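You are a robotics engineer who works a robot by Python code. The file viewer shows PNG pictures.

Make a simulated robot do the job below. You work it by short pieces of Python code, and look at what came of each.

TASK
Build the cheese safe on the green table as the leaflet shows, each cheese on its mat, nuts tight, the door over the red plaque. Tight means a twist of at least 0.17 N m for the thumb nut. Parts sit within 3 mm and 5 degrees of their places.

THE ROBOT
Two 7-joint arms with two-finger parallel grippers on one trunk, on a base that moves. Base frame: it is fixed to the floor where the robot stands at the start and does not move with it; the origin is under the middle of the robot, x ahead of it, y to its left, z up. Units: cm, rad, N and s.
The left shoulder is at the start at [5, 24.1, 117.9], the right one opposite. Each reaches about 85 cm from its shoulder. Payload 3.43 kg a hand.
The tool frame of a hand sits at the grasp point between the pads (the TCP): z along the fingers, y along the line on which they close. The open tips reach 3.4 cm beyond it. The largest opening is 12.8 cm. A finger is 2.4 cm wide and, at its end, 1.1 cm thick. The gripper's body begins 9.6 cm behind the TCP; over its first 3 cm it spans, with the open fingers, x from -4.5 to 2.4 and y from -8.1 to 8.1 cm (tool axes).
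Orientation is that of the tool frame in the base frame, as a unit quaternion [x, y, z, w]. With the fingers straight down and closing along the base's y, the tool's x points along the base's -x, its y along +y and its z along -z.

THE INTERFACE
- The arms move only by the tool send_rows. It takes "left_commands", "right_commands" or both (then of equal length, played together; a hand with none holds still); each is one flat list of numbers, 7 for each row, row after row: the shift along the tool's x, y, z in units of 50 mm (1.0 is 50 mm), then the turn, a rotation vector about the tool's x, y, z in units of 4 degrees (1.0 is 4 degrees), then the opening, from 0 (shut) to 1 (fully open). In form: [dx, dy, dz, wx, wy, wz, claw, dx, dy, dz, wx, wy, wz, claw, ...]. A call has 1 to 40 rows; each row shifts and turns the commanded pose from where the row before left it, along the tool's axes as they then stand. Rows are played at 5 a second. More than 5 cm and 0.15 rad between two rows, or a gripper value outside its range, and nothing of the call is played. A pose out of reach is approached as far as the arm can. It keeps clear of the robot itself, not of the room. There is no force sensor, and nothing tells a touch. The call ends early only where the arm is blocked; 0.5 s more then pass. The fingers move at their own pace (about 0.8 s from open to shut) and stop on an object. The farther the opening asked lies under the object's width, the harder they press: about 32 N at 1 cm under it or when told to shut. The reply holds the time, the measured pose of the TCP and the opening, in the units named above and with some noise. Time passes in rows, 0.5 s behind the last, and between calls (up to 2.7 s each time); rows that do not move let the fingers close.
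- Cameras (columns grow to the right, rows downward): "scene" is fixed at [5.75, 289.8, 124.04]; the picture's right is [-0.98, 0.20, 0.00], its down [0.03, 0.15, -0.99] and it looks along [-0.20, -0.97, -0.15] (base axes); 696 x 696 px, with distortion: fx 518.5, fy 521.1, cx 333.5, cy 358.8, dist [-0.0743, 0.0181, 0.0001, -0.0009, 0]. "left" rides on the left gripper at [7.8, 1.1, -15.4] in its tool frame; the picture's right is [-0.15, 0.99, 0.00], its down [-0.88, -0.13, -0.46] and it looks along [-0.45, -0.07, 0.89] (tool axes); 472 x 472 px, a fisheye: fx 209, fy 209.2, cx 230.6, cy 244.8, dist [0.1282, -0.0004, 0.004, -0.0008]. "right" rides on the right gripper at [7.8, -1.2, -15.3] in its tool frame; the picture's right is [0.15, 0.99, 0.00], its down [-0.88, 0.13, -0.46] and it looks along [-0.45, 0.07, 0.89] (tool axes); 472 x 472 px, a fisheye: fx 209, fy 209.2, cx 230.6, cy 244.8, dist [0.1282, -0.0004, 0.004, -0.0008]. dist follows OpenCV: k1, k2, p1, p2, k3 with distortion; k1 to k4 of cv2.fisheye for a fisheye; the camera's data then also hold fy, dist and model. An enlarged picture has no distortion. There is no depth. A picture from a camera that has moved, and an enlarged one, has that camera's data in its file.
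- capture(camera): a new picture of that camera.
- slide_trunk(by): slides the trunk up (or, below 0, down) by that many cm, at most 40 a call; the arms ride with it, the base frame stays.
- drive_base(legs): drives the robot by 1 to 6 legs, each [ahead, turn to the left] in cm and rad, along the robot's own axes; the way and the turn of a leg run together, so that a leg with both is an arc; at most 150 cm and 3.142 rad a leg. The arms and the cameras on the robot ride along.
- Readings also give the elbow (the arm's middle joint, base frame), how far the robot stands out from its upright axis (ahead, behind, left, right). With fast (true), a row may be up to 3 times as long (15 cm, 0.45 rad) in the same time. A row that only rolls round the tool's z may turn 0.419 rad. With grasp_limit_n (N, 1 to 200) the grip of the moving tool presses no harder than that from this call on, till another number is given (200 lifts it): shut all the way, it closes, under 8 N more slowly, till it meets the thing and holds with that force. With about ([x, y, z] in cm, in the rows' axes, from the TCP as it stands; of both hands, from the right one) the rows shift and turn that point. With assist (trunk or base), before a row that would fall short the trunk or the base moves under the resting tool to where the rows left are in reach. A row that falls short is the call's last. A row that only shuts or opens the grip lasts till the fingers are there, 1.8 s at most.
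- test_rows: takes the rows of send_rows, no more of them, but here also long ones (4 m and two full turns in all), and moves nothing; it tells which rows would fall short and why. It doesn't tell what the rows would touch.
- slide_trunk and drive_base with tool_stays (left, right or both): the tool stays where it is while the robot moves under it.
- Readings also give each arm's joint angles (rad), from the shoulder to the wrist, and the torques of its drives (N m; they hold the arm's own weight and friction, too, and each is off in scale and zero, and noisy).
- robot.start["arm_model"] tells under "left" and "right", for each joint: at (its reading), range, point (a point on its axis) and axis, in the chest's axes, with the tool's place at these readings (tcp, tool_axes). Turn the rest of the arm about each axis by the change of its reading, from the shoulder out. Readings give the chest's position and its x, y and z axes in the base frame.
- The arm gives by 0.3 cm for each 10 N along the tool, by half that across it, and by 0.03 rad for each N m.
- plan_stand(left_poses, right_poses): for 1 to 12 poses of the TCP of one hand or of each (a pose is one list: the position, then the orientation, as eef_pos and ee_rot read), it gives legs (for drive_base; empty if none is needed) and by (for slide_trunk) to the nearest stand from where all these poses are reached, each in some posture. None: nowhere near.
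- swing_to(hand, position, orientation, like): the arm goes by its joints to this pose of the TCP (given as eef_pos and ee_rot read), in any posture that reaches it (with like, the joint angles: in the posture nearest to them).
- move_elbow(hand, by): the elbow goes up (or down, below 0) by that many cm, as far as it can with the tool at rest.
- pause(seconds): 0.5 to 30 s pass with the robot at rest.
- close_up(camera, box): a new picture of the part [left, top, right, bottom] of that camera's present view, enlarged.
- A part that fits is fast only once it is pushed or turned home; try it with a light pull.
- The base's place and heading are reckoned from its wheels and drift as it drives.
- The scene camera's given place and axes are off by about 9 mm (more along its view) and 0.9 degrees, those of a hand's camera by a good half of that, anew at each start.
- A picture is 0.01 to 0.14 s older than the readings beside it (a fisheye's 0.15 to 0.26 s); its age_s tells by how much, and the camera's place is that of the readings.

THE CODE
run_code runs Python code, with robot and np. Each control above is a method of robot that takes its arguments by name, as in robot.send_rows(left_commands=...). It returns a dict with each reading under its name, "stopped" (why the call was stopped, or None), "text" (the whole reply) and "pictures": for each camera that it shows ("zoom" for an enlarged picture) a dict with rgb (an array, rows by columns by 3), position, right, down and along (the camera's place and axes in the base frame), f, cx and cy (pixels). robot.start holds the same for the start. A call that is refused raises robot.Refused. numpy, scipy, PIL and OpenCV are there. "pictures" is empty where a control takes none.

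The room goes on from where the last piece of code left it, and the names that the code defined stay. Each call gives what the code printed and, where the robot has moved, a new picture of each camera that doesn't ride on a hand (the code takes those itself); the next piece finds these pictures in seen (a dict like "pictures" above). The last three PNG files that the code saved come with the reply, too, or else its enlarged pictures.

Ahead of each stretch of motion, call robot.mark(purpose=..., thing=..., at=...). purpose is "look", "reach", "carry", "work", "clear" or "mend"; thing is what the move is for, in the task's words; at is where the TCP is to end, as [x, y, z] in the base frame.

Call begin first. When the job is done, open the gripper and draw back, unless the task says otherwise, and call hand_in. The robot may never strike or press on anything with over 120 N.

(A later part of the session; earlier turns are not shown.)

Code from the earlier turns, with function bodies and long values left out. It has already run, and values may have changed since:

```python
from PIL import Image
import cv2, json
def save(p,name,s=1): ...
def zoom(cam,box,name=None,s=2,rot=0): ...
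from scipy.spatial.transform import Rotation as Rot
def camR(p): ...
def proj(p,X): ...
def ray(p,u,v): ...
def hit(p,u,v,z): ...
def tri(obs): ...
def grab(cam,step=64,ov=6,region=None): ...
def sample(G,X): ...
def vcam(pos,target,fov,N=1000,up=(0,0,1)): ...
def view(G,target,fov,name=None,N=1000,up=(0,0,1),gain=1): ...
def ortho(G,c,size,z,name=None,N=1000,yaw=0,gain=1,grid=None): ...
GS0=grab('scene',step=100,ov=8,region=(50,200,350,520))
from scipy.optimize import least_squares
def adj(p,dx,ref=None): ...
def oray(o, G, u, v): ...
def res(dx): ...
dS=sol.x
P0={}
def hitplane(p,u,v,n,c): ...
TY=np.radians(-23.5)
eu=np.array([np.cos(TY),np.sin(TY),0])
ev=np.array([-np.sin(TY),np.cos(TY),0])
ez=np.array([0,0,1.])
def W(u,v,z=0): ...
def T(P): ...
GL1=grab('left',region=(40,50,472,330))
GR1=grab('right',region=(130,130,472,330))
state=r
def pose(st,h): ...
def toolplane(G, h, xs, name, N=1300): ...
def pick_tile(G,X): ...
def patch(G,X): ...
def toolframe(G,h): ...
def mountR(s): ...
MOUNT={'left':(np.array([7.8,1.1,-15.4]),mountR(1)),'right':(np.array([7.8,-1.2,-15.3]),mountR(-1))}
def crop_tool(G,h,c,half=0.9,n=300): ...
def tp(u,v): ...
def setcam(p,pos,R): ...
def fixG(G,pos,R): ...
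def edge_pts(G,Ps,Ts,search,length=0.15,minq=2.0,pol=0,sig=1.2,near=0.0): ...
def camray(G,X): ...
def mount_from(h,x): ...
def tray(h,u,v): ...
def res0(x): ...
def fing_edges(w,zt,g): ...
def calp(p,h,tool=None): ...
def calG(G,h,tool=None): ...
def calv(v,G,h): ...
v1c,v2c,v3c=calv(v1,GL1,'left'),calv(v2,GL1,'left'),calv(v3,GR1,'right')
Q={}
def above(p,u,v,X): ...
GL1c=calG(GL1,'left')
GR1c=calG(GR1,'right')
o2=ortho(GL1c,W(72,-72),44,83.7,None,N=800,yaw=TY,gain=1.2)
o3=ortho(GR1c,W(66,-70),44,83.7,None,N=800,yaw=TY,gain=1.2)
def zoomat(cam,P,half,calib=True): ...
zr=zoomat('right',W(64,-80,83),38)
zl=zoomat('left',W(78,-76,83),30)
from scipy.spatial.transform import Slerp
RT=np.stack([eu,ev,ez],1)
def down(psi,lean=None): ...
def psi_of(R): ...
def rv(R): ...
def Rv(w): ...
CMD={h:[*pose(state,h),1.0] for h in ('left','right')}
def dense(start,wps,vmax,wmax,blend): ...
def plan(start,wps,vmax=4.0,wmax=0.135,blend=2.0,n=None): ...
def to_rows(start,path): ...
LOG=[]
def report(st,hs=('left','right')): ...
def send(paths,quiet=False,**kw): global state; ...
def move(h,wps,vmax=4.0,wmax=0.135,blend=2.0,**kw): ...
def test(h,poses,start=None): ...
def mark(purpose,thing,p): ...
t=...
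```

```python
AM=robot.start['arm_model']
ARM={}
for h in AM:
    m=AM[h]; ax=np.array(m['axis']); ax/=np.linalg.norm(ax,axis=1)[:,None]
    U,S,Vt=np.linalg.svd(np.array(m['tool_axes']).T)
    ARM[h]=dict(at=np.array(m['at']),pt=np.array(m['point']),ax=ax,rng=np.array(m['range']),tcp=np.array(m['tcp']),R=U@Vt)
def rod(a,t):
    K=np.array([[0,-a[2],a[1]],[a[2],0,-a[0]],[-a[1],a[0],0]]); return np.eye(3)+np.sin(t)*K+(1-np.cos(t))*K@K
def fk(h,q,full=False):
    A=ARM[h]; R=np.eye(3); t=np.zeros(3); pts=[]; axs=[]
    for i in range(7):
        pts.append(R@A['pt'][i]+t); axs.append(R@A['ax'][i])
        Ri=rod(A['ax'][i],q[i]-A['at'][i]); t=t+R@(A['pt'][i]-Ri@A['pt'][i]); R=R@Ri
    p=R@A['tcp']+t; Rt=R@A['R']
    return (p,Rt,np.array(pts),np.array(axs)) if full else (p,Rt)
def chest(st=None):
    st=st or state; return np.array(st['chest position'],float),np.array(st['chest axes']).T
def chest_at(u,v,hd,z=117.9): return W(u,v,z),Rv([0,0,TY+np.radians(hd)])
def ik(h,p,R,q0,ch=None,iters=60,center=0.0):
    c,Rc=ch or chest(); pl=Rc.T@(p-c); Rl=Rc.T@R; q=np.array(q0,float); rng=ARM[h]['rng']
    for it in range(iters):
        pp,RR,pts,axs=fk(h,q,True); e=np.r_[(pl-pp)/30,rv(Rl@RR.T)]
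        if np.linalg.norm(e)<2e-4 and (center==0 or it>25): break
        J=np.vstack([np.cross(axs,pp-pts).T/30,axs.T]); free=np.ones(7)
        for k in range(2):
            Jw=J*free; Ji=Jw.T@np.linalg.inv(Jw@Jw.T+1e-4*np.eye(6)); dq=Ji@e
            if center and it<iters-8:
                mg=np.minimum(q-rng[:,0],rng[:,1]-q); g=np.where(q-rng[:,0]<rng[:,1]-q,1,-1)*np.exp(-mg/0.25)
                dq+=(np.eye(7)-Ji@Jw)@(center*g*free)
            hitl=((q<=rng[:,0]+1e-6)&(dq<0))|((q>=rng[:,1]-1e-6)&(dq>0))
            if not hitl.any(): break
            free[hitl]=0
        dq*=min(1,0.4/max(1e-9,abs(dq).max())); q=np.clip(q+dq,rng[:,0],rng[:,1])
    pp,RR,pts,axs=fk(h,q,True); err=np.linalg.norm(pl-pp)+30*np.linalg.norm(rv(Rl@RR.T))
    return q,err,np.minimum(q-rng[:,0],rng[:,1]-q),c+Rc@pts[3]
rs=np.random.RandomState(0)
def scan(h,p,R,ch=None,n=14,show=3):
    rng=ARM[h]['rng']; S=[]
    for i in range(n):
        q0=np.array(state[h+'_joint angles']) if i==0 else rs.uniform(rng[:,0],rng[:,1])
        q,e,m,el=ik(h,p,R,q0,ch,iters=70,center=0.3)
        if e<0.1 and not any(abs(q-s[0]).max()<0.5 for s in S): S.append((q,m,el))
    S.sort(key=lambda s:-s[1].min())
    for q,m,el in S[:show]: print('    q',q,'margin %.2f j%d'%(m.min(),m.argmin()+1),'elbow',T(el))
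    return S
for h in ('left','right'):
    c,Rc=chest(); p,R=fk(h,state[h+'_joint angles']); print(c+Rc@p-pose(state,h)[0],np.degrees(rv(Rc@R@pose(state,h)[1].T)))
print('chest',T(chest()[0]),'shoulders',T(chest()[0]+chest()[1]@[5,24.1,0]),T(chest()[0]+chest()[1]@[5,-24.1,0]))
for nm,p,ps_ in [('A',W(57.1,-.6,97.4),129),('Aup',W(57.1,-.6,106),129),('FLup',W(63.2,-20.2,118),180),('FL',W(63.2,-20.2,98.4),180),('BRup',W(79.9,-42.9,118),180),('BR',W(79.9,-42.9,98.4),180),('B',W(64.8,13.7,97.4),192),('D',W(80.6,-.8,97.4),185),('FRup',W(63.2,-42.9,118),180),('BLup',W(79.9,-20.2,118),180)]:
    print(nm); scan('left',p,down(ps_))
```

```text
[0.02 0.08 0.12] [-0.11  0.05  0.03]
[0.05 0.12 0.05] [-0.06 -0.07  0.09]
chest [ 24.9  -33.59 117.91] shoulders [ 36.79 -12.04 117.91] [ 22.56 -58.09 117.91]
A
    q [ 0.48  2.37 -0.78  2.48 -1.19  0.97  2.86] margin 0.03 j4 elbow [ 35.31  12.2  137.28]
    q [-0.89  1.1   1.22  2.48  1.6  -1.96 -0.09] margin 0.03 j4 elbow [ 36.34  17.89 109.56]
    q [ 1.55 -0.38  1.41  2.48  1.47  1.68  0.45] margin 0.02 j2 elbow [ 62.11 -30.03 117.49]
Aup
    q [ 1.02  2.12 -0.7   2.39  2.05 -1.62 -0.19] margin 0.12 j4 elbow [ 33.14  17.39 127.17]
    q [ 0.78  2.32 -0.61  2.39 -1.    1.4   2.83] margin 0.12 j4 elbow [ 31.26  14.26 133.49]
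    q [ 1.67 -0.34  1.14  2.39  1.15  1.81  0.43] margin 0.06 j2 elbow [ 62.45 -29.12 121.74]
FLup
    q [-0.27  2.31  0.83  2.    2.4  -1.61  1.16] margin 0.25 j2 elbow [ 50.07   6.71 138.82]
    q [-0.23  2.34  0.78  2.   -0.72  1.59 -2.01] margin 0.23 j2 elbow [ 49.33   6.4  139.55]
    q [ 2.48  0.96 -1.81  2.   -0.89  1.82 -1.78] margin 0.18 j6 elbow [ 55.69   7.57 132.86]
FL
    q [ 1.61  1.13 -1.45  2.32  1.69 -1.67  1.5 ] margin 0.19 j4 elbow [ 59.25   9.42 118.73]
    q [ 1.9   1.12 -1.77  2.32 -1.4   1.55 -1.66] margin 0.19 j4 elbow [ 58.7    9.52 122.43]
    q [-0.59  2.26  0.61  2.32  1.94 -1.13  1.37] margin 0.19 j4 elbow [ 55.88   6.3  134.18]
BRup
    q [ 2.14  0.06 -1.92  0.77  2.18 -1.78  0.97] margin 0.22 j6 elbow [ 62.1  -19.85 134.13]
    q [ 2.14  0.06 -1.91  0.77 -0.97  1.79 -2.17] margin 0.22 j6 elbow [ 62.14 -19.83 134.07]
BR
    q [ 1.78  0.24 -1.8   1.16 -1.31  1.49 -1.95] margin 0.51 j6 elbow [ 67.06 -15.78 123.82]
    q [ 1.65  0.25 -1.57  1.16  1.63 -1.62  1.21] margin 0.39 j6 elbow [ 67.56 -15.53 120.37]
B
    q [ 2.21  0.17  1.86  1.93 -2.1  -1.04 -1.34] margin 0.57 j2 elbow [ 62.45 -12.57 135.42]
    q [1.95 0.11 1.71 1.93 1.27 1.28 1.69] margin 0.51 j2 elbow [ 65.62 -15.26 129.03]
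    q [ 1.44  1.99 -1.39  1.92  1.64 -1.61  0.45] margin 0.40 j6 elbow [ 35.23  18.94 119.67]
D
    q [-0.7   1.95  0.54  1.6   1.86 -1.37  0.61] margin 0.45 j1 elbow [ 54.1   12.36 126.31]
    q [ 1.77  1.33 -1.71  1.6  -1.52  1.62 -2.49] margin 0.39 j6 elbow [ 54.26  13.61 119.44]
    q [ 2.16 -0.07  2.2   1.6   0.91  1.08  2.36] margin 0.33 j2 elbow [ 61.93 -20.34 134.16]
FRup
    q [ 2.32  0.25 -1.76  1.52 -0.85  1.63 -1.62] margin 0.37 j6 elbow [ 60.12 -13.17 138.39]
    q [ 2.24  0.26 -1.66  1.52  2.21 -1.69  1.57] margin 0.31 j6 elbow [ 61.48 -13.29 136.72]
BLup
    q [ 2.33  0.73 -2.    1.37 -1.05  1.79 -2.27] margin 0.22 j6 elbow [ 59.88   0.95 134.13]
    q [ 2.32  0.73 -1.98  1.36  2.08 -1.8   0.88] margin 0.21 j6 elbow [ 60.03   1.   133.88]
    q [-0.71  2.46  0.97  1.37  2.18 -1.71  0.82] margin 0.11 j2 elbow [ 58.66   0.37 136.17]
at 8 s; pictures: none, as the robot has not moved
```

```python
def follow(h,poses,q0=None,ch=None,start=None,verbose=True,step=4.0):
    q=np.array(q0 if q0 is not None else state[h+'_joint angles']); st=start or CMD[h]; cur=[st[0],st[1],1]; ok=True
    for k,(p,R) in enumerate(poses):
        worst=(9,0); we=0
        for pp,RR,o in plan(cur,[dict(p=p,R=R)],step,0.15,0.01):
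            q,e,m,el=ik(h,pp,RR,q,ch,iters=14,center=0.15); we=max(we,e)
            if m.min()<worst[0]: worst=(m.min(),m.argmin()+1)
        cur=[p,R,1]; ok&=we<0.15
        if verbose: print(k+1,T(p),'psi %.0f'%psi_of(R),'q',q,'min margin %.2f j%d'%worst,'err %.2f'%we,'elbow',T(el))
    return q,ok
A_,B_,C_,D_=(57.14,-.6),(64.75,13.7),(73.97,-6.45),(80.58,-.8)
FL_,FR_,BL_,BR_=(63.25,-20.2),(63.17,-42.87),(79.95,-20.25),(79.9,-42.9)
def cycle(a,pa,b,pb): return [(W(*a,106),down(pa)),(W(*a,97.4),down(pa)),(W(a[0]*.7+b[0]*.3,a[1]*.7+b[1]*.3,118),down((pa+pb)/2)),(W(*b,118),down(pb)),(W(*b,98.4),down(pb)),(W(*b,108),down(pb))]
seq=cycle(A_,219,BL_,180)+cycle(C_,167,FL_,270)
follow('left',seq); t=test('left',seq)
seq=cycle(C_,167,BL_,180)+cycle(A_,219,FL_,270)+cycle(D_,185,FR_,180)+cycle(B_,192,BR_,180)
follow('left',seq); t=test('left',seq[:12]); t=test('left',seq[:6]+seq[12:])
```

```text
1 [ 57.14  -0.6  106.  ] psi -141 q [ 1.73  1.89 -1.18  2.39 -1.19  1.97 -1.6 ] min margin 0.01 j6 err 0.00 elbow [ 37.91  19.01 117.38]
2 [57.14 -0.6  97.4 ] psi -141 q [ 1.4   2.02 -1.3   2.48 -1.44  1.58 -1.69] min margin 0.03 j4 err 0.00 elbow [ 34.19  18.82 120.45]
3 [ 63.98  -6.5  118.  ] psi -161 q [ 0.21  2.08  0.32  1.99 -0.88  1.8  -1.97] min margin 0.07 j4 err 0.00 elbow [ 43.41  13.93 133.63]
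4 [ 79.95 -20.25 118.  ] psi 180 q [-0.65  2.5   0.86  1.36 -0.89  1.67 -2.35] min margin 0.07 j2 err 0.00 elbow [ 57.86  -0.27 137.47]
5 [ 79.95 -20.25  98.4 ] psi 180 q [-0.92  2.38  0.76  1.66 -1.12  1.24 -2.21] min margin 0.12 j2 err 0.00 elbow [ 61.42   1.66 130.98]
6 [ 79.95 -20.25 108.  ] psi 180 q [-0.78  2.4   0.84  1.57 -1.02  1.46 -2.26] min margin 0.17 j2 err 0.00 elbow [ 59.6    1.76 133.87]
7 [ 73.97  -6.45 106.  ] psi 167 q [-0.44  1.93  0.6   1.87 -1.22  1.6  -2.58] min margin 0.28 j2 err 0.00 elbow [ 51.49  13.44 127.93]
8 [73.97 -6.45 97.4 ] psi 167 q [-0.53  1.91  0.45  1.94 -1.34  1.37 -2.56] min margin 0.43 j7 err 0.00 elbow [ 52.2   13.53 126.53]
9 [ 70.75 -10.58 118.  ] psi -142 q [-0.16  2.23  0.51  1.78 -0.87  1.67 -1.69] min margin 0.33 j2 err 0.00 elbow [ 48.58   9.25 137.23]
10 [ 63.25 -20.2  118.  ] psi -90 q [-0.21  2.36  0.74  2.   -0.7   1.57 -0.46] min margin 0.21 j2 err 0.00 elbow [ 48.83   6.13 140.05]
11 [ 63.25 -20.2   98.4 ] psi -90 q [-0.62  2.24  0.64  2.32 -1.22  1.16 -0.19] min margin 0.19 j4 err 0.00 elbow [ 56.14   6.68 133.41]
12 [ 63.25 -20.2  108.  ] psi -90 q [-0.45  2.21  0.8   2.21 -0.97  1.42 -0.29] min margin 0.21 j4 err 0.00 elbow [ 53.25   7.93 135.1 ]
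every row is in reach
1 [ 73.97  -6.45 106.  ] psi 167 q [ 2.18  1.33 -1.89  1.87 -1.35  1.79 -2.53] min margin 0.22 j6 err 0.00 elbow [ 53.07  14.01 122.63]
2 [73.97 -6.45 97.4 ] psi 167 q [ 1.97  1.39 -1.92  1.94 -1.49  1.59 -2.52] min margin 0.28 j6 err 0.00 elbow [ 52.56  14.64 120.21]
3 [ 75.76 -10.59 118.  ] psi 174 q [ 2.38  1.04 -1.9   1.59 -1.16  1.94 -2.4 ] min margin 0.06 j6 err 0.00 elbow [ 56.21   9.03 129.92]
4 [ 79.95 -20.25 118.  ] psi 180 q [ 2.32  0.73 -1.99  1.36 -1.06  1.8  -2.27] min margin 0.13 j6 err 0.00 elbow [ 60.01   0.92 133.97]
5 [ 79.95 -20.25  98.4 ] psi 180 q [ 1.97  0.88 -2.    1.66 -1.33  1.44 -2.13] min margin 0.29 j6 err 0.00 elbow [ 62.38   3.91 125.41]
6 [ 79.95 -20.25 108.  ] psi 180 q [ 2.11  0.85 -1.9   1.57 -1.23  1.65 -2.17] min margin 0.35 j6 err 0.00 elbow [ 61.61   3.37 128.48]
7 [ 57.14  -0.6  106.  ] psi -141 q [ 1.75  1.89 -1.2   2.39 -1.2   1.97 -1.59] min margin 0.01 j6 err 0.00 elbow [ 38.02  19.   117.18]
8 [57.14 -0.6  97.4 ] psi -141 q [ 1.41  2.02 -1.31  2.48 -1.44  1.59 -1.69] min margin 0.03 j4 err 0.00 elbow [ 34.21  18.84 120.26]
9 [ 58.97  -6.48 118.  ] psi -115 q [ 0.44  2.06  0.21  2.14 -0.8   1.84 -1.1 ] min margin 0.03 j6 err 0.00 elbow [ 40.4   15.26 132.31]
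10 [ 63.25 -20.2  118.  ] psi -90 q [-0.15  2.4   0.66  2.   -0.67  1.53 -0.5 ] min margin 0.16 j2 err 0.00 elbow [ 47.65   5.49 141.15]
11 [ 63.25 -20.2   98.4 ] psi -90 q [-0.61  2.25  0.63  2.32 -1.21  1.15 -0.2 ] min margin 0.19 j4 err 0.00 elbow [ 56.05   6.53 133.71]
12 [ 63.25 -20.2  108.  ] psi -90 q [-0.44  2.22  0.79  2.21 -0.97  1.41 -0.29] min margin 0.21 j4 err 0.00 elbow [ 53.19   7.9  135.2 ]
13 [ 80.58  -0.8  106.  ] psi -175 q [-0.52  2.03  0.52  1.54 -1.18  1.54 -2.57] min margin 0.34 j4 err 0.00 elbow [ 53.19  11.59 129.67]
14 [80.58 -0.8  97.4 ] psi -175 q [-0.64  1.99  0.43  1.6  -1.23  1.32 -2.54] min margin 0.44 j7 err 0.00 elbow [ 54.12  11.83 127.67]
15 [ 75.36 -13.42 118.  ] psi -178 q [-0.41  2.3   0.69  1.61 -0.9   1.68 -2.33] min margin 0.26 j2 err 0.00 elbow [ 52.98   6.17 137.19]
16 [ 63.17 -42.87 118.  ] psi 180 q [-0.76  2.57  1.31  1.59 -0.9   1.52 -1.49] min margin 0.00 j2 err 23.66 elbow [ 59.54  -3.1  137.09]
17 [ 63.17 -42.87  98.4 ] psi 180 q [-1.15  2.57  1.27  2.05 -1.29  1.23 -1.45] min margin 0.00 j2 err 27.69 elbow [ 65.14  -4.81 128.37]
18 [ 63.17 -42.87 108.  ] psi 180 q [-1.15  2.57  1.53  1.95 -1.17  1.49 -1.39] min margin 0.00 j1 err 9.50 elbow [ 64.97  -4.83 128.84]
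19 [ 64.75  13.7  106.  ] psi -168 q [-1.15  1.23  1.63  1.88 -1.57  2.01 -2.67] min margin 0.00 j1 err 24.53 elbow [ 38.15  18.82 114.55]
20 [64.75 13.7  97.4 ] psi -168 q [-0.93  1.13  1.28  1.93 -1.72  1.93 -2.7 ] min margin 0.00 j6 err 0.00 elbow [ 36.89  18.16 110.6 ]
21 [ 69.3   -3.28 118.  ] psi -174 q [-0.1   1.94  0.61  1.8  -1.07  1.94 -2.28] min margin 0.00 j1 err 22.69 elbow [ 47.95  14.36 129.9 ]
22 [ 79.9 -42.9 118. ] psi 180 q [-0.91  2.57  1.18  1.16 -0.96  1.57 -1.83] min margin 0.00 j2 err 29.88 elbow [ 62.14  -3.83 133.88]
23 [ 79.9 -42.9  98.4] psi 180 q [-1.15  2.57  1.15  1.65 -1.24  1.2  -1.87] min margin 0.00 j1 err 13.38 elbow [ 65.21  -4.76 128.14]
24 [ 79.9 -42.9 108. ] psi 180 q [-1.15  2.57  1.38  1.56 -1.23  1.44 -1.88] min margin 0.00 j1 err 12.08 elbow [ 65.07  -4.84 128.57]
every row is in reach
left hand would fall short: row 16, 17, 18 (row 16: joint 2 at its end (1 is at the shoulder); short by 13.6 cm and 0.035 rad; another posture of the arm reaches the last pose; with assist the robot looks for a place from which the rows are in reach)
at 8 s; pictures: scene
```

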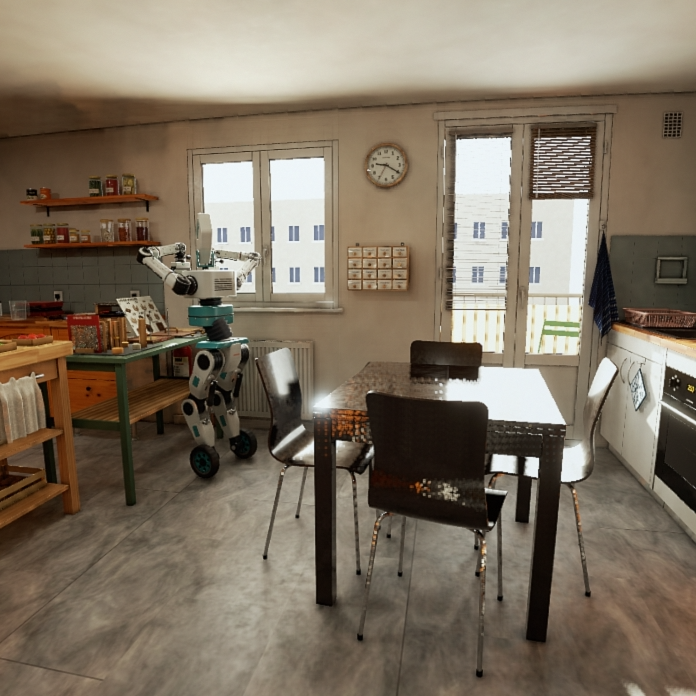

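```python
SHOTS=[]
def shot(cam,name=None):
    raw=robot.capture(camera=cam)['pictures'][cam]
    G=dict(raw=raw,cam=cam,clock=state['clock'],tiles=[],name=name,st={k:v for k,v in state.items() if k not in('pictures','text')})
    if cam=='scene': f=adj(raw,dS); G['full']=f
    else:
        Rt=camR(raw)@MOUNT[cam][1].T; pt=raw['position']-Rt@MOUNT[cam][0]; G['tool_cam']=(pt,Rt); p2,R2=pose(state,cam); G['tool_read']=(p2,R2)
        G['tool']=((pt+p2)/2,Rv(rv(R2@Rt.T)*0.4)@Rt); G['full']=setcam(raw,*calp(raw,cam,G['tool']))
    SHOTS.append(G); return G
def fetch(G,c,half=None):
    if G.get('clock')!=state['clock']: return None
    N=G['full']['rgb'].shape[0]; half=half or (58 if G['cam']=='scene' else 34)
    x=int(np.clip(c[0]-half,0,N-2*half)); y=int(np.clip(c[1]-half,0,N-2*half)); b=[x,y,x+2*half,y+2*half]
    if any(b==bb for bb,t in G['tiles']): return None
    z=robot.close_up(camera=G['cam'],box=b)['pictures']['zoom']; t=setcam(z,G['full']['position'],camR(G['full'])); G['tiles'].append((b,t)); return t
def patch(G,X):
    cs=np.array([X[0,0],X[0,-1],X[-1,0],X[-1,-1]]); t=pick_tile(G,cs)
    if t is G['full'] and 'cam' in G:
        fetch(G,proj(G['full'],cs.mean(0))); t=pick_tile(G,cs)
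    q=proj(t,X).astype(np.float32)
    return cv2.remap(t['rgb'],q[...,0],q[...,1],cv2.INTER_CUBIC).astype(float)
def vgrid(v):
    N=v['N']; uu,vv=np.meshgrid(np.arange(N),np.arange(N))
    return v['position']+50*(v['along']+((uu-v['cx'])/v['f'])[...,None]*v['right']+((vv-v['cy'])/v['f'])[...,None]*v['down'])
def cover(G,X):
    "fetch the tiles that the points X need"
    uv=proj(G['full'],X.reshape(-1,3)); N=G['full']['rgb'].shape[0]; s=100 if G['cam']=='scene' else 58
    uv=uv[np.isfinite(uv).all(1)]; uv=uv[(uv>=0).all(1)&(uv<N).all(1)]
    if not len(uv): return
    lo,hi=uv.min(0),uv.max(0); n=np.maximum(1,np.ceil((hi-lo)/s)).astype(int); o=(lo+hi)/2-n*s/2
    for c in np.unique(np.floor((uv-o)/s).astype(int),axis=0):
        pts=uv[(np.floor((uv-o)/s).astype(int)==c).all(1)]
        if any((pts>=np.array(b[:2])+1).all() and (pts<=np.array(b[2:])-1).all() for b,t in G['tiles']): continue
        fetch(G,o+(c+0.5)*s)
def look(G,P,size,N=900,up=None,gain=1.15):
    "upright pinhole view, size cm across at P"
    C=G['full']['position']; D=np.linalg.norm(P-C)
    if up is None: up=ez if abs((P-C)[2])/D<0.85 else eu
    v=vcam(C,P,np.degrees(2*np.arctan(size/2/D)),N,up); X=vgrid(v)
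    if 'cam' in G: cover(G,X[::N//20,::N//20])
    v['rgb']=(255*(sample(G,X)/255.)**(1/gain)).astype(np.uint8); return v
def draw(v,segs=(),pts=(),col=(0,255,255),r=4):
    im=v.setdefault('ov',v['rgb'].copy())
    for s in segs:
        q=proj(v,np.array(s))
        if np.isfinite(q).all(): cv2.polylines(im,[np.round(q*16).astype(np.int32)],False,col,1,cv2.LINE_AA,4)
    for P in pts:
        q=proj(v,np.array(P))
        if np.isfinite(q).all(): cv2.circle(im,tuple(int(x) for x in np.round(q*16)),r*16,col,1,cv2.LINE_AA,4)
    return v
def out(name,*vs,cols=None):
    ims=[v.get('ov',v['rgb']) for v in vs]; cols=cols or len(ims)
    while len(ims)%cols: ims.append(np.zeros_like(ims[0]))
    Image.fromarray(np.vstack([np.hstack(ims[i:i+cols]) for i in range(0,len(ims),cols)])).save(name)
def circ(C,r,n=40,R=None):
    a=np.linspace(0,2*np.pi,n+1); R=np.eye(3) if R is None else R
    return C+r*(np.cos(a)[:,None]*R[:,0]+np.sin(a)[:,None]*R[:,1])
mark('reach','corner post',W(*D_,97.4))
ok=move('left',[dict(p=W(73,-13,112),R=down(179),o=0.6),dict(p=W(*D_,106),R=down(185),o=0.55)])
G=shot('left','hoverD'); save(G['full'],'l.png',2)
print(T(G['tool_cam'][0]-G['tool_read'][0]),np.degrees(T(rv(G['tool_cam'][1]@G['tool_read'][1].T))))
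v=look(G,W(*D_,98.9),9); draw(v,[circ(W(*D_,98.9),.35)]); out('a.png',v)
```

```text
STOP None {"left joints allow a turn about the tool's z of": [0.524, -5.411]}
left T [ 80.6   -0.64 105.9 ] psi -175.1 open 7.12 | err [ 0.02  0.16 -0.1 ] deg [-0.28  0.17 -0.14] q [1.876, 1.286, -1.58, 1.529, -1.491, 1.861, -2.503] tau [10.16, -2.86, 5.83, -0.73, -0.05, 0.14, -0.02]
[-0.02  0.04  0.1 ] [0.13 0.15 0.03]
at 12 s; pictures: scene, l.png, a.png
```

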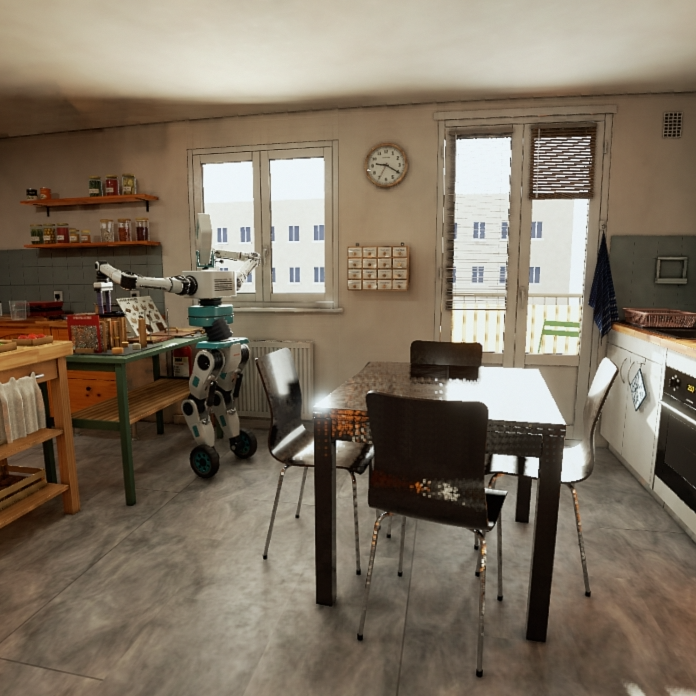

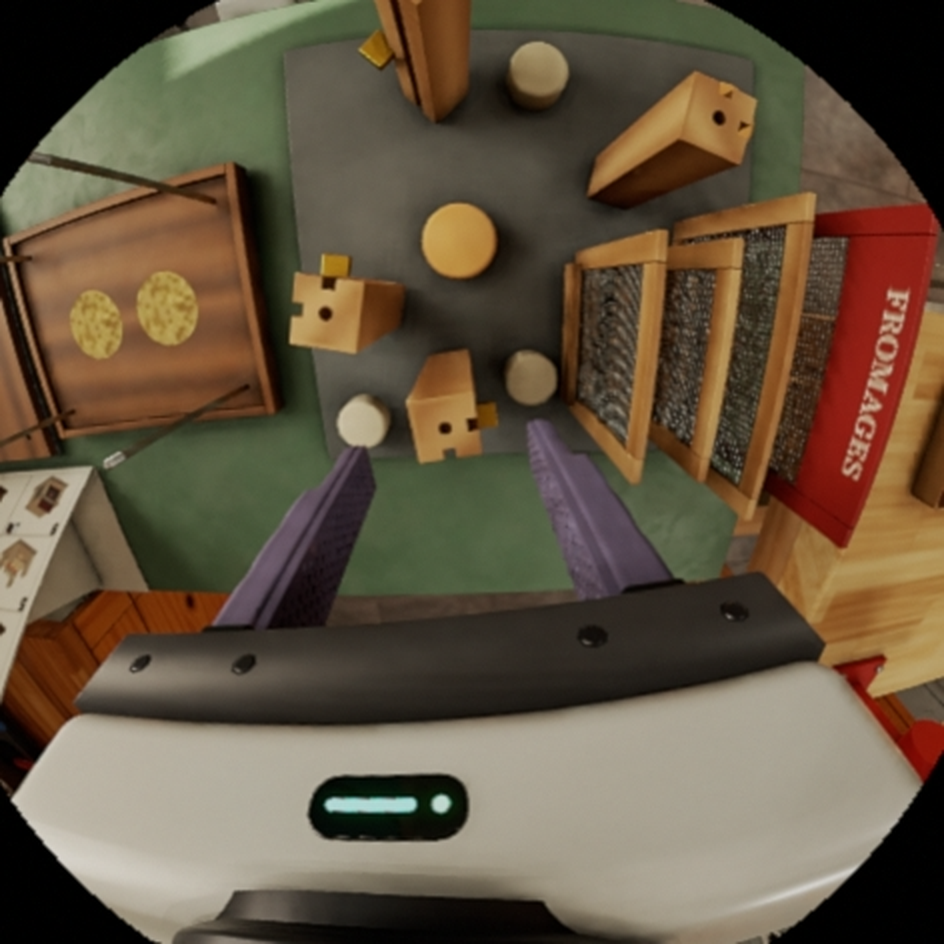

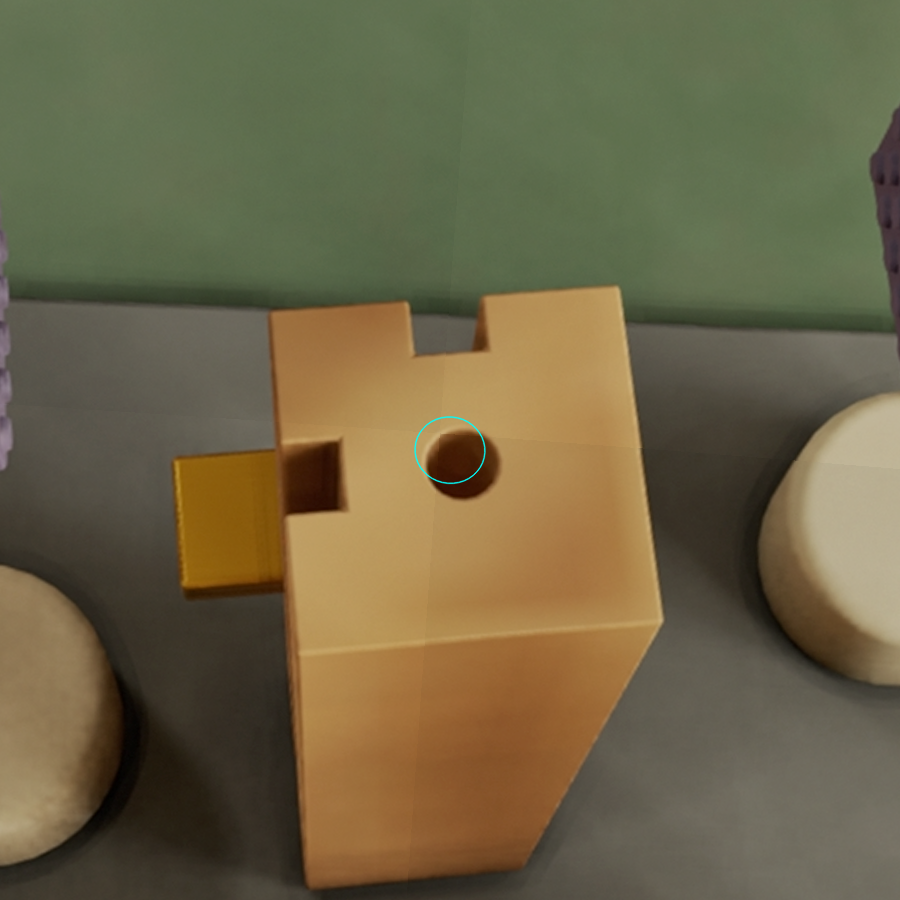

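```python
def send(paths,quiet=False,**kw):
    global state
    n=len(next(iter(paths.values())))
    for a in range(0,n,40):
        args={h+'_commands':to_rows(CMD[h],p[a:a+40]) for h,p in paths.items()}
        state=robot.send_rows(**args,**kw)
        for h,p in paths.items(): CMD[h]=list(p[a:a+40][-1])
        LOG.append((state['clock'],{h:list(CMD[h]) for h in CMD},{k:v for k,v in state.items() if k not in('pictures','text')}))
        extra={k:v for k,v in state.items() if k not in robot.start and 'joints allow' not in k}
        if extra: print('NOTE',extra)
        if state['stopped'] or any('short' in k for k in extra): print('STOP',state['stopped']); report(state,paths); return False
    if not quiet: print('t',state['clock'],'rows',n,'chest z',state['chest position'][2]); report(state,paths)
    return True
def seg(A,B,n=None,step=0.6,trim=0.15):
    A=np.array(A,float);B=np.array(B,float); L=np.linalg.norm(B-A); t=(B-A)/L; n=n or max(1,int(L/step))
    s=(np.arange(n)+0.5)/n*(L-2*trim)+trim; return A+s[:,None]*t,np.tile(t,(n,1))
def ring(C,r,n=12,R=None):
    R=np.eye(3) if R is None else R; a=np.arange(n)*2*np.pi/n; c,s=np.cos(a)[:,None],np.sin(a)[:,None]
    return np.array(C,float)+r*(c*R[:,0]+s*R[:,1]),-s*R[:,0]+c*R[:,1]
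def cat(L): return np.vstack([l[0] for l in L]),np.vstack([l[1] for l in L])
def xf_(PT,p,R): return p+PT[0]@R.T,PT[1]@R.T
def blocked(P,C,boxes):
    "boxes: (centre,R,half)"
    m=np.zeros(len(P),bool)
    for c,R,hf in boxes:
        o=(P-c)@R; d=(C-P)@R; d=np.where(abs(d)<1e-9,1e-9,d); hf=np.array(hf)
        t1=(-hf-o)/d; t2=(hf-o)/d; lo=np.minimum(t1,t2).max(1); hi=np.maximum(t1,t2).min(1)
        m|=(hi>np.maximum(lo,0))&(lo<1)
    return m
def handboxes(p,R,op):
    B=[(p+R@[-1.05,0,-12.6],R,(3.5,8.2,3.1))]
    for s in (-1,1): B.append((p+R@[0,s*(op/2+0.85),-3.2],R,(1.35,0.9,6.75)))
    return B
def shotboxes(G):
    if 'st' not in G: return []
    return sum([handboxes(*pose(G['st'],h),G['st'][h+'_opening']) for h in ('left','right')],[])
def infov(G,P):
    f=G['full']; q=proj(f,P); N=f['rgb'].shape[0]; ok=np.isfinite(q).all(1)&(q>4).all(1)&(q<N-5).all(1)
    return ok
def fit(model,x0,Gs,prior=None,searches=(0.25,0.1,0.06),occ=None,sig=0.0006,length=0.12,minq=1.5,verbose=True,near=1.0):
    "model(x,G) -> points,tangents[,boxes]; prior: sigma per parameter"
    x0=np.array(x0,float); x=x0.copy()
    for s in searches:
        O=[]
        for G in Gs:
            m=model(x,G); P,Tn=m[0],m[1]; C=G['full']['position']
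            vis=infov(G,P)&~blocked(P,C,(list(m[2]) if len(m)>2 else [])+shotboxes(G)+(occ or []))
            idx=np.where(vis)[0]; ss=max(s,np.linalg.norm(P.mean(0)-C)*0.0012)
            E=edge_pts(G,P[idx],Tn[idx],ss,length=length,minq=minq,near=near)
            if E: O.append((G,idx[[e[0] for e in E]],np.array([(e[1]-C)/np.linalg.norm(e[1]-C) for e in E]),np.array([e[1] for e in E])))
        def res(y):
            r=[]
            for G,idx,d,X in O:
                m=model(y,G); n=np.cross(m[0][idx]-G['full']['position'],m[1][idx]); n/=np.linalg.norm(n,axis=1)[:,None]
                r.append((n*d).sum(1)/(sig*(0.35 if G.get('cam')=='scene' else 1)))
            if prior is not None: r.append((y-x0)/np.array(prior))
            return np.concatenate(r)
        so=least_squares(res,x,loss='soft_l1'); so=least_squares(res,so.x,loss='cauchy'); x=so.x
    r=res(x); k=0; info=[]
    for G,idx,d,X in O: rr=r[k:k+len(idx)]; k+=len(idx); info.append((len(idx),int((abs(rr)<2).sum()),round(float(np.median(abs(rr))),2)))
    sd=np.sqrt(np.diag(np.linalg.pinv(so.jac.T@so.jac)))
    if verbose: print('fit',np.round(x,3).tolist(),'\n sd',np.round(sd,3).tolist(),info)
    fit.O=O; return x
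PD=dict(a=1.8,gw=0.4,gd=0.6,r=0.375,L=16.5)
def post_local(a,gw,gd,r,L):
    ol=[(-a,-a),(a,-a),(a,-gw),(a-gd,-gw),(a-gd,gw),(a,gw),(a,a),(gw,a),(gw,a-gd),(-gw,a-gd),(-gw,a),(-a,a)]
    ns=[6,3,1,1,1,3,3,1,1,1,3,6]; E=[]
    for i in range(12):
        E.append(seg((*ol[i],0),(*ol[(i+1)%12],0),ns[i]))
        if ns[i]>1: E.append(seg((*ol[i],-L),(*ol[(i+1)%12],-L),ns[i]))
    for i in (0,1,6,11,2,5,7,10): E.append(seg((*ol[i],0),(*ol[i],-L),10 if i in (0,1,6,11) else 5,trim=0.4))
    E.append(ring((0,0,0),r)); return cat(E)
def Ryaw(deg): return Rv([0,0,TY+np.radians(deg)])
def post_at(p,R,d=None):
    d=d or PD; P,Tn=xf_(post_local(**d),p,R); a=d['a']; L=d['L']
    return P,Tn,[(p+R@[0,0,-L/2],R,(a-.02,a-.02,L/2-.02)),(p+R@[1.9,1.9,-9.3],R,(1.0,1.0,0.5))]
def post_segs(p,R,d=None):
    d=d or PD; a,gw,gd,r,L=[d[k] for k in ('a','gw','gd','r','L')]
    ol=np.array([(-a,-a),(a,-a),(a,-gw),(a-gd,-gw),(a-gd,gw),(a,gw),(a,a),(gw,a),(gw,a-gd),(-gw,a-gd),(-gw,a),(-a,a),(-a,-a)])
    S=[np.c_[ol,np.full(13,z)] for z in (0,-L)]+[np.array([(*ol[i],0),(*ol[i],-L)]) for i in (0,1,6,11)]+[circ(np.zeros(3),r),circ(np.array([0,0,-L]),r)]
    return [p+s@R.T for s in S]
GD=G
X,e=tri([(v,464,463),(v1c,862,514)]); print(T(X),e)
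m=lambda x,G: post_at(W(*x[:3]),Ryaw(x[3]),dict(zip(PD,x[4:])))
xD=fit(m,[*T(X),5,*PD.values()],[GD,GL1c],prior=[1,1,1,5,.1,.1,.1,.1,1],searches=(0.15,0.08,0.05))
v=look(GD,W(*xD[:3]),9); draw(v,post_segs(W(*xD[:3]),Ryaw(xD[3]),dict(zip(PD,xD[4:])))); out('a.png',v)
```

```text
[80.42 -0.95 99.04] [0.02, 0.02]
fit [80.38, -0.923, 99.051, 5.366, 1.784, 0.377, 0.588, 0.354, 16.555] 
 sd [0.005, 0.003, 0.01, 0.16, 0.003, 0.009, 0.018, 0.005, 0.046] [(91, 85, 0.52), (70, 70, 0.43)]
at 12 s; pictures: a.png
```

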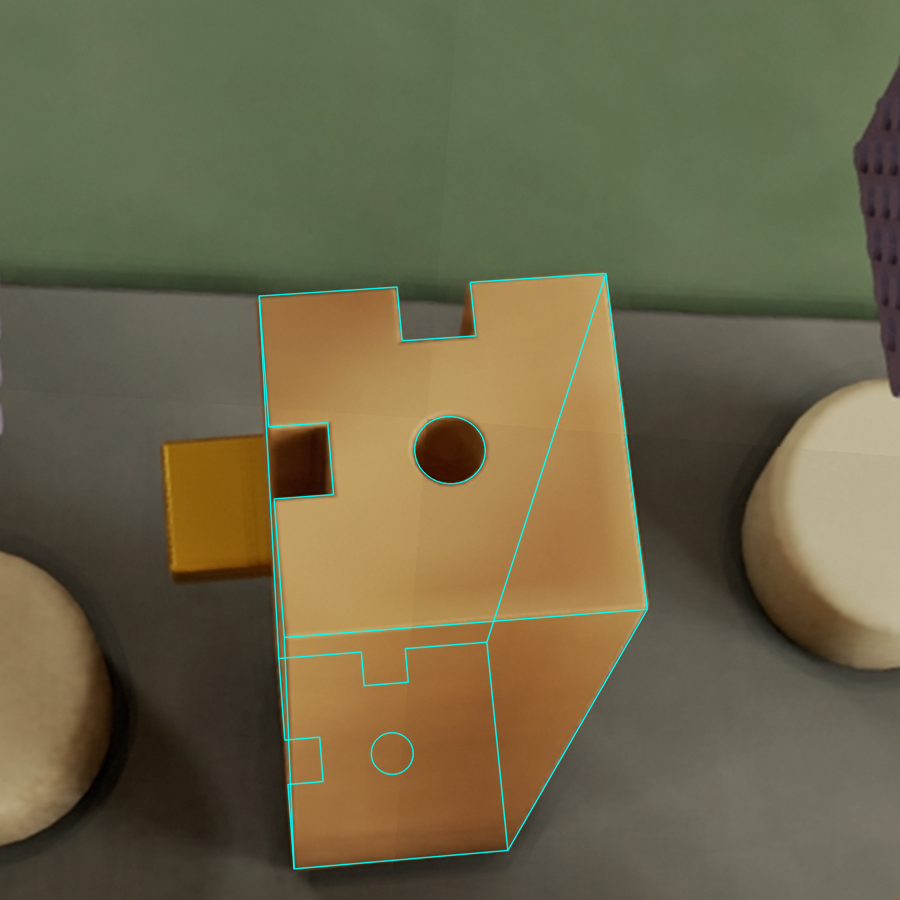

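```python
PD=dict(a=1.785,gw=0.38,gd=0.6,r=0.354,L=16.55)
uu,vv=np.meshgrid(np.linspace(52,90,30),np.linspace(-46,30,50))
cover(GD,np.array([W(a,b,83) for a,b in zip(uu.ravel(),vv.ravel())]+[W(a,b,100) for a in np.linspace(62,90,15) for b in np.linspace(-22,24,20)])); print(len(GD['tiles']))
POST={'D':xD[:4]}
mp=lambda x,G: post_at(W(*x[:3]),Ryaw(x[3]))
for nm,c,ph in (('C',(73.85,-6.55),-148),('A',(57.1,-.7),-96),('B',(64.7,13.6),147)):
    POST[nm]=fit(mp,[*c,99.05,ph-45],[GD,GL1c],prior=[1,1,.05,8],searches=(0.4,0.2,0.08,0.05))
def cyl_sil(A,B,r,C,n,trim=0.2):
    P,Tn=seg(A,B,n,trim=trim); d=C-P; d-=Tn*(d*Tn).sum(1)[:,None]; D=np.linalg.norm(d,axis=1)[:,None]; d/=D; s=np.cross(Tn,d)
    k=r/D; return np.vstack([P+r*(k*d+sg*np.sqrt(1-k*k)*s) for sg in (1,-1)]),np.vstack([Tn,Tn])
BD=dict(hu=8.35,hv=11.35,rr=0.25,H=18.7,ou=11.0,ov=14.0,rim=0.8,mv=4.5,mr=3.3)
def base_at(p,R,C,d=None,rods=True,mats=True):
    d=d or BD; E=[]
    if rods:
        for su in (-1,1):
            for sv in (-1,1):
                f=p+R@[su*d['hu'],sv*d['hv'],0]; E.append(cyl_sil(f+R@[0,0,1.2],f+R@[0,0,d['H']-0.3],d['rr'],C,12))
    cs=[(-d['ou'],-d['ov']),(d['ou'],-d['ov']),(d['ou'],d['ov']),(-d['ou'],d['ov'])]; zb=d.get('zb',-1.5)
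    for i in range(4):
        for z in (d['rim'],zb): E.append(xf_(seg((*cs[i],z),(*cs[(i+1)%4],z),14,trim=.5),p,R))
        E.append(xf_(seg((*cs[i],zb),(*cs[i],d['rim']),2,trim=.3),p,R))
    if mats:
        for s in (-1,1): E.append(xf_(ring((0,s*d['mv'],0.01),d['mr'],20),p,R))
    P,Tn=cat(E); return P,Tn,[(p+R@[0,0,(zb-0.04)/2],R,(d['ou']-.03,d['ov']-.03,-zb/2-.05))]+[(p+R@[s*(d['ou']-.4),0,d['rim']/2-.03],R,(.37,d['ov']-.03,d['rim']/2)) for s in(-1,1)]+[(p+R@[0,s*(d['ov']-.4),d['rim']/2-.03],R,(d['ou']-.03,.37,d['rim']/2)) for s in(-1,1)]
BD['zb']=-1.5
pocc=[post_at(W(*x[:3]),Ryaw(x[3]))[2][0] for x in POST.values()]
mb=lambda x,G: base_at(W(*x[:3]),Ryaw(x[3]),G['full']['position'],dict(zip(BD,x[4:])))
xB=fit(mb,[71.58,-31.55,83.45,0,*BD.values()],[GD,GL1c,GR1c],prior=[1,1,1,3,.2,.2,.05,.001,.3,.3,.3,.3,.3,.3],searches=(0.22,0.15,0.08),occ=pocc)
print(dict(zip(BD,np.round(xB[4:],3))))
for G in (GD,GL1c,GR1c):
    d=dict(zip(BD,xB[4:])); fit(lambda x,G: base_at(W(*x[:3]),Ryaw(x[3]),G['full']['position'],d),xB[:4],[G],searches=(0.15,0.08),occ=pocc)
```

```text
44
fit [73.819, -6.552, 99.058, -193.97] 
 sd [0.003, 0.004, 0.01, 0.128] [(91, 89, 0.62), (99, 99, 0.58)]
fit [57.065, -0.772, 99.044, -137.818] 
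 sd [0.007, 0.005, 0.011, 0.19] [(44, 44, 0.47), (100, 99, 0.54)]
fit [64.611, 13.471, 98.946, 94.646] 
 sd [0.011, 0.015, 0.027, 0.235] [(50, 50, 0.52), (28, 27, 0.73)]
fit [71.522, -31.598, 83.525, -0.219, 8.327, 11.3, 0.289, 18.7, 10.999, 13.988, 0.766, 4.505, 3.398, -1.523] 
 sd [0.004, 0.003, 0.009, 0.02, 0.005, 0.006, 0.003, 0.001, 0.007, 0.006, 0.013, 0.007, 0.005, 0.023] [(173, 167, 0.55), (199, 192, 0.56), (201, 197, 0.7)]
{'hu': np.float64(8.327), 'hv': np.float64(11.3), 'rr': np.float64(0.289), 'H': np.float64(18.7), 'ou': np.float64(10.999), 'ov': np.float64(13.988), 'rim': np.float64(0.766), 'mv': np.float64(4.505), 'mr': np.float64(3.398), 'zb': np.float64(-1.523)}
fit [71.526, -31.605, 83.522, -0.253] 
 sd [0.005, 0.009, 0.014, 0.036] [(173, 168, 0.53)]
fit [71.526, -31.6, 83.568, -0.206] 
 sd [0.008, 0.004, 0.019, 0.025] [(199, 193, 0.45)]
fit [71.464, -31.604, 83.517, -0.172] 
 sd [0.017, 0.021, 0.027, 0.028] [(200, 199, 0.39)]
at 12 s; pictures: 212_zoom.png, 213_zoom.png, 214_zoom.png
```

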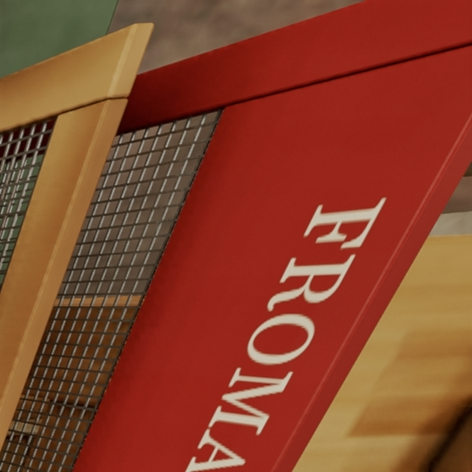

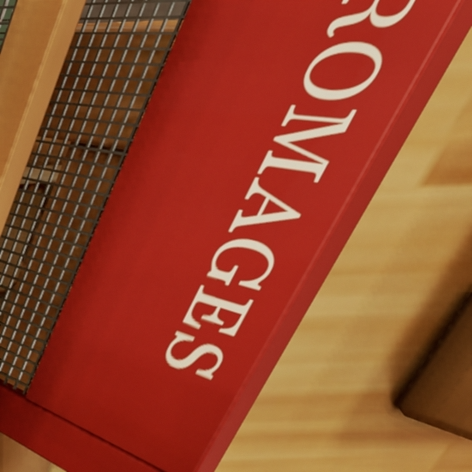

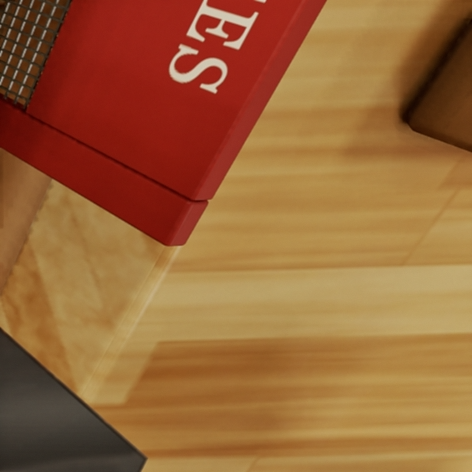

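```python
BD=dict(zip(BD,[float(x) for x in xB[4:]])); BD['H']=18.6; BASE=xB[:4].copy()
def rodxy(nm,B=None):
    B=BASE if B is None else B; su=-1 if nm[0]=='F' else 1; sv=1 if nm[1]=='L' else -1
    return W(*B[:3])+Ryaw(B[3])@[su*BD['hu'],sv*BD['hv'],0]
def anchor(G): h=G['cam']; CMD[h][0]=G['tool'][0].copy(); CMD[h][1]=G['tool'][1].copy()
def grip(h,o,**kw): return send({h:[(CMD[h][0],CMD[h][1],o)]},**kw)
anchor(GD)
pD=W(*POST['D'][:2],97.5); RD=down(180+POST['D'][3])
test('left',[(pD,RD),(pD+[0,0,21],RD),(rodxy('FR')+[0,0,34.1],down(179.8)),(rodxy('FR')+[0,0,15],down(179.8))])
ok=move('left',[dict(p=pD+[0,0,3],R=RD,v=3),dict(p=pD,v=2,o=0.45)])
if ok:
    grip('left',0.0)
    G=shot('left','gripD')
    def post_free(x,p0=None,R0=None): return post_at(p0+RT@x[:3],Rv(RT@np.radians(x[3:6]))@R0)
    p0,R0=W(*POST['D'][:3]),Ryaw(POST['D'][3])
    x=fit(lambda x,G:post_free(x,p0,R0),np.zeros(6),[G],prior=[.5,.5,.03,1,1,3],searches=(0.2,0.08,0.05))
    pp,RR=p0+RT@x[:3],Rv(RT@np.radians(x[3:6]))@R0
    tp_,tR=G['tool']; print('in tool',tR.T@(pp-tp_),np.degrees(rv(tR.T@RR@np.diag([-1,1,-1]))))
    v=look(G,pp-[0,0,4],14); draw(v,post_segs(pp,RR)); out('a.png',v)
```

```text
every row is in reach
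t 14.5 rows 6 chest z 117.84
left T [80.36 -1.01 97.51] psi -174.7 open 5.8 | err [-0.02 -0.09  0.01] deg [ 0.03 -0.11 -0.06] q [1.756, 1.337, -1.689, 1.616, -1.527, 1.628, -2.471] tau [9.68, -2.22, 6.06, -0.6, -0.1, 0.11, 0.0]
t 15.1 rows 1 chest z 117.84
left T [80.36 -0.98 97.51] psi -174.7 open 3.61 | err [-0.02 -0.05  0.01] deg [ 0.17 -0.19 -0.06] q [1.758, 1.337, -1.689, 1.616, -1.529, 1.63, -2.47] tau [9.44, -2.3, 6.23, -0.19, -0.06, 0.02, 0.0]
fit [-0.081, -0.134, 0.025, 0.375, -0.111, 0.228] 
 sd [0.009, 0.003, 0.017, 0.033, 0.035, 0.117] [(68, 62, 0.32)]
in tool [ 0.12 -0.02 -1.56] [-0.2   0.   -0.23]
at 15 s; pictures: scene, a.png
```

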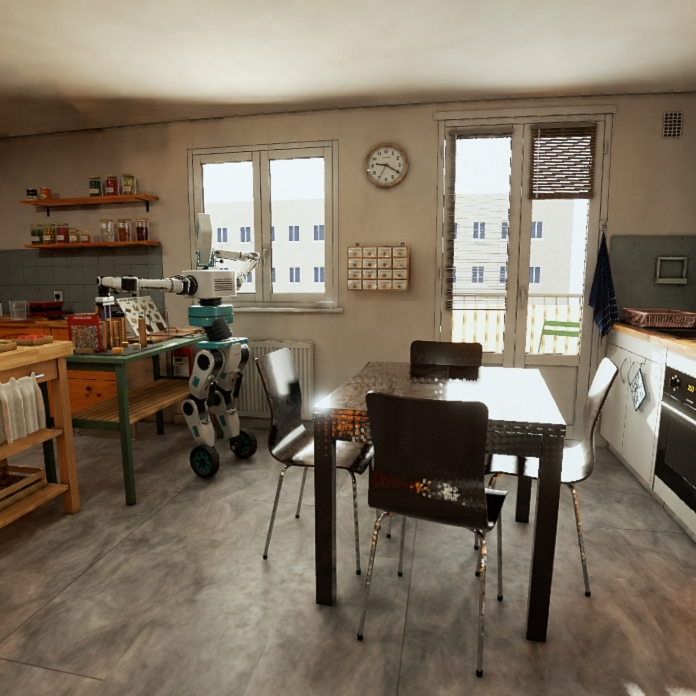

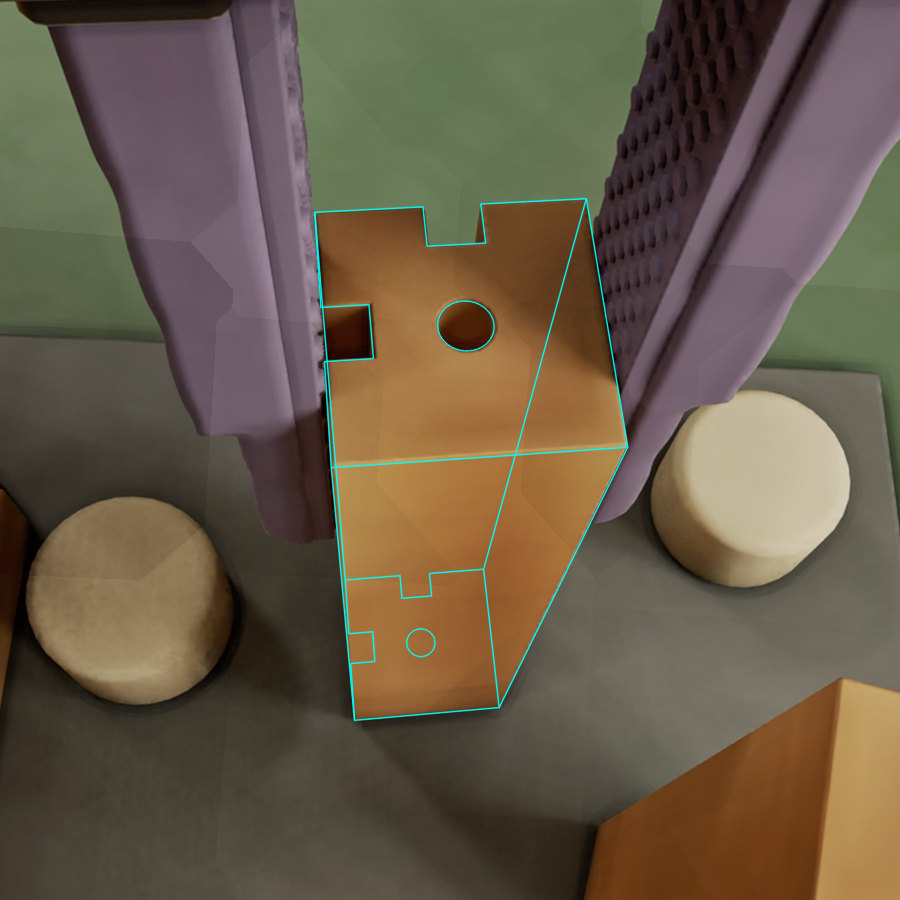

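```python
def inhand(G,p,R): tp_,tR=G['tool']; return tR.T@(p-tp_),tR.T@R
def tool_for(p,R,held): tR=R@held[1].T; return p-tR@held[0],tR
HELD=inhand(G,pp,RR); anchor(G)
PYAW={'FR':0,'BR':90,'BL':180,'FL':-90}
def post_goal(nm,gap):
    "post's bottom gap cm above the rod's tip"
    return rodxy(nm)+[0,0,BD['H']+gap+PD['L']],Ryaw(BASE[3]+PYAW[nm])
pg,Rg=tool_for(*post_goal('FR',0.6),HELD)
mark('carry','corner post onto the front right rod',pg-[0,0,19.2])
p0=CMD['left'][0]
ok=move('left',[dict(p=p0+[0,0,3],v=2),dict(p=[p0[0],p0[1],117.5]),dict(p=pg+[0,0,1.5]+3*ev,R=Rg),dict(p=pg,v=1.7)])
def measure_post(nm,held,cams=('left','right','scene'),hand='left',pic='a.png'):
    Gs={c:shot(c) for c in cams}; G=Gs[hand]; tp_,tR=G['tool']; p0,R0=tp_+tR@held[0],tR@held[1]
    x=fit(lambda x,G:post_free(x,p0,R0),np.zeros(6),[G],prior=[.3,.3,.03,1,1,2],searches=(0.15,0.06,0.05))
    pp,RR=p0+RT@x[:3],Rv(RT@np.radians(x[3:6]))@R0
    box=post_at(pp,RR)[2]; vs=[]; res={}
    for c,GG in Gs.items():
        occ=[post_at(W(*q[:3]),Ryaw(q[3]))[2][0] for q in POST.values()]
        C=GG['full']['position']
        if c!='scene':
            xb=fit(lambda x,G: base_at(W(*x[:3]),Ryaw(x[3]),C),BASE,[GG],prior=[1,1,.05,1],searches=(0.25,0.1,0.06),occ=occ+box)
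        else: xb=BASE
        res[c]=xb
    return Gs,pp,RR,res
del POST['D']
Gs,pp,RR,res=measure_post('FR',HELD)
bot=pp-RR[:,2]*PD['L']; print('bottom',T(bot),'tilt',np.degrees(T(rv(RR@post_goal('FR',0)[1].T))))
for c in res: print(c,'rod',T(rodxy('FR',res[c])))
vs=[]
for c,GG in Gs.items():
    f=rodxy('FR',res[c]); v=look(GG,bot if c!='left' else bot-[0,0,6],10 if c!='left' else 14,N=650)
    draw(v,post_segs(pp,RR)); draw(v,[[f,f+[0,0,18.6]],circ(f+[0,0,18.6],.29)],col=(255,0,0)); vs.append(v)
out('a.png',*vs)
```

```text
t 19.8 rows 21 chest z 117.87
left T [ 63.22 -42.97 117.68] psi 179.8 open 3.61 | err [-0.06 -0.12 -0.04] deg [-0.23 -0.2   0.29] q [2.339, 0.255, -1.791, 1.531, -0.838, 1.606, -1.639] tau [11.25, 2.6, 4.7, -4.25, -0.2, -0.05, 0.0]
fit [0.031, -0.003, -0.048, -0.138, 0.063, 0.259] 
 sd [0.012, 0.005, 0.021, 0.036, 0.044, 0.136] [(60, 59, 0.56)]
fit [71.479, -31.541, 83.533, -0.229] 
 sd [0.006, 0.006, 0.02, 0.029] [(159, 158, 0.56)]
fit [71.438, -31.589, 83.559, -0.153] 
 sd [0.019, 0.026, 0.031, 0.039] [(146, 146, 0.32)]
bottom [ 63.29 -43.01 102.67] tilt [-0.27 -0.15  0.53]
left rod [ 63.11 -42.81  83.53]
right rod [ 63.08 -42.87  83.56]
scene rod [ 63.15 -42.87  83.52]
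at 20 s; pictures: scene, a.png
```

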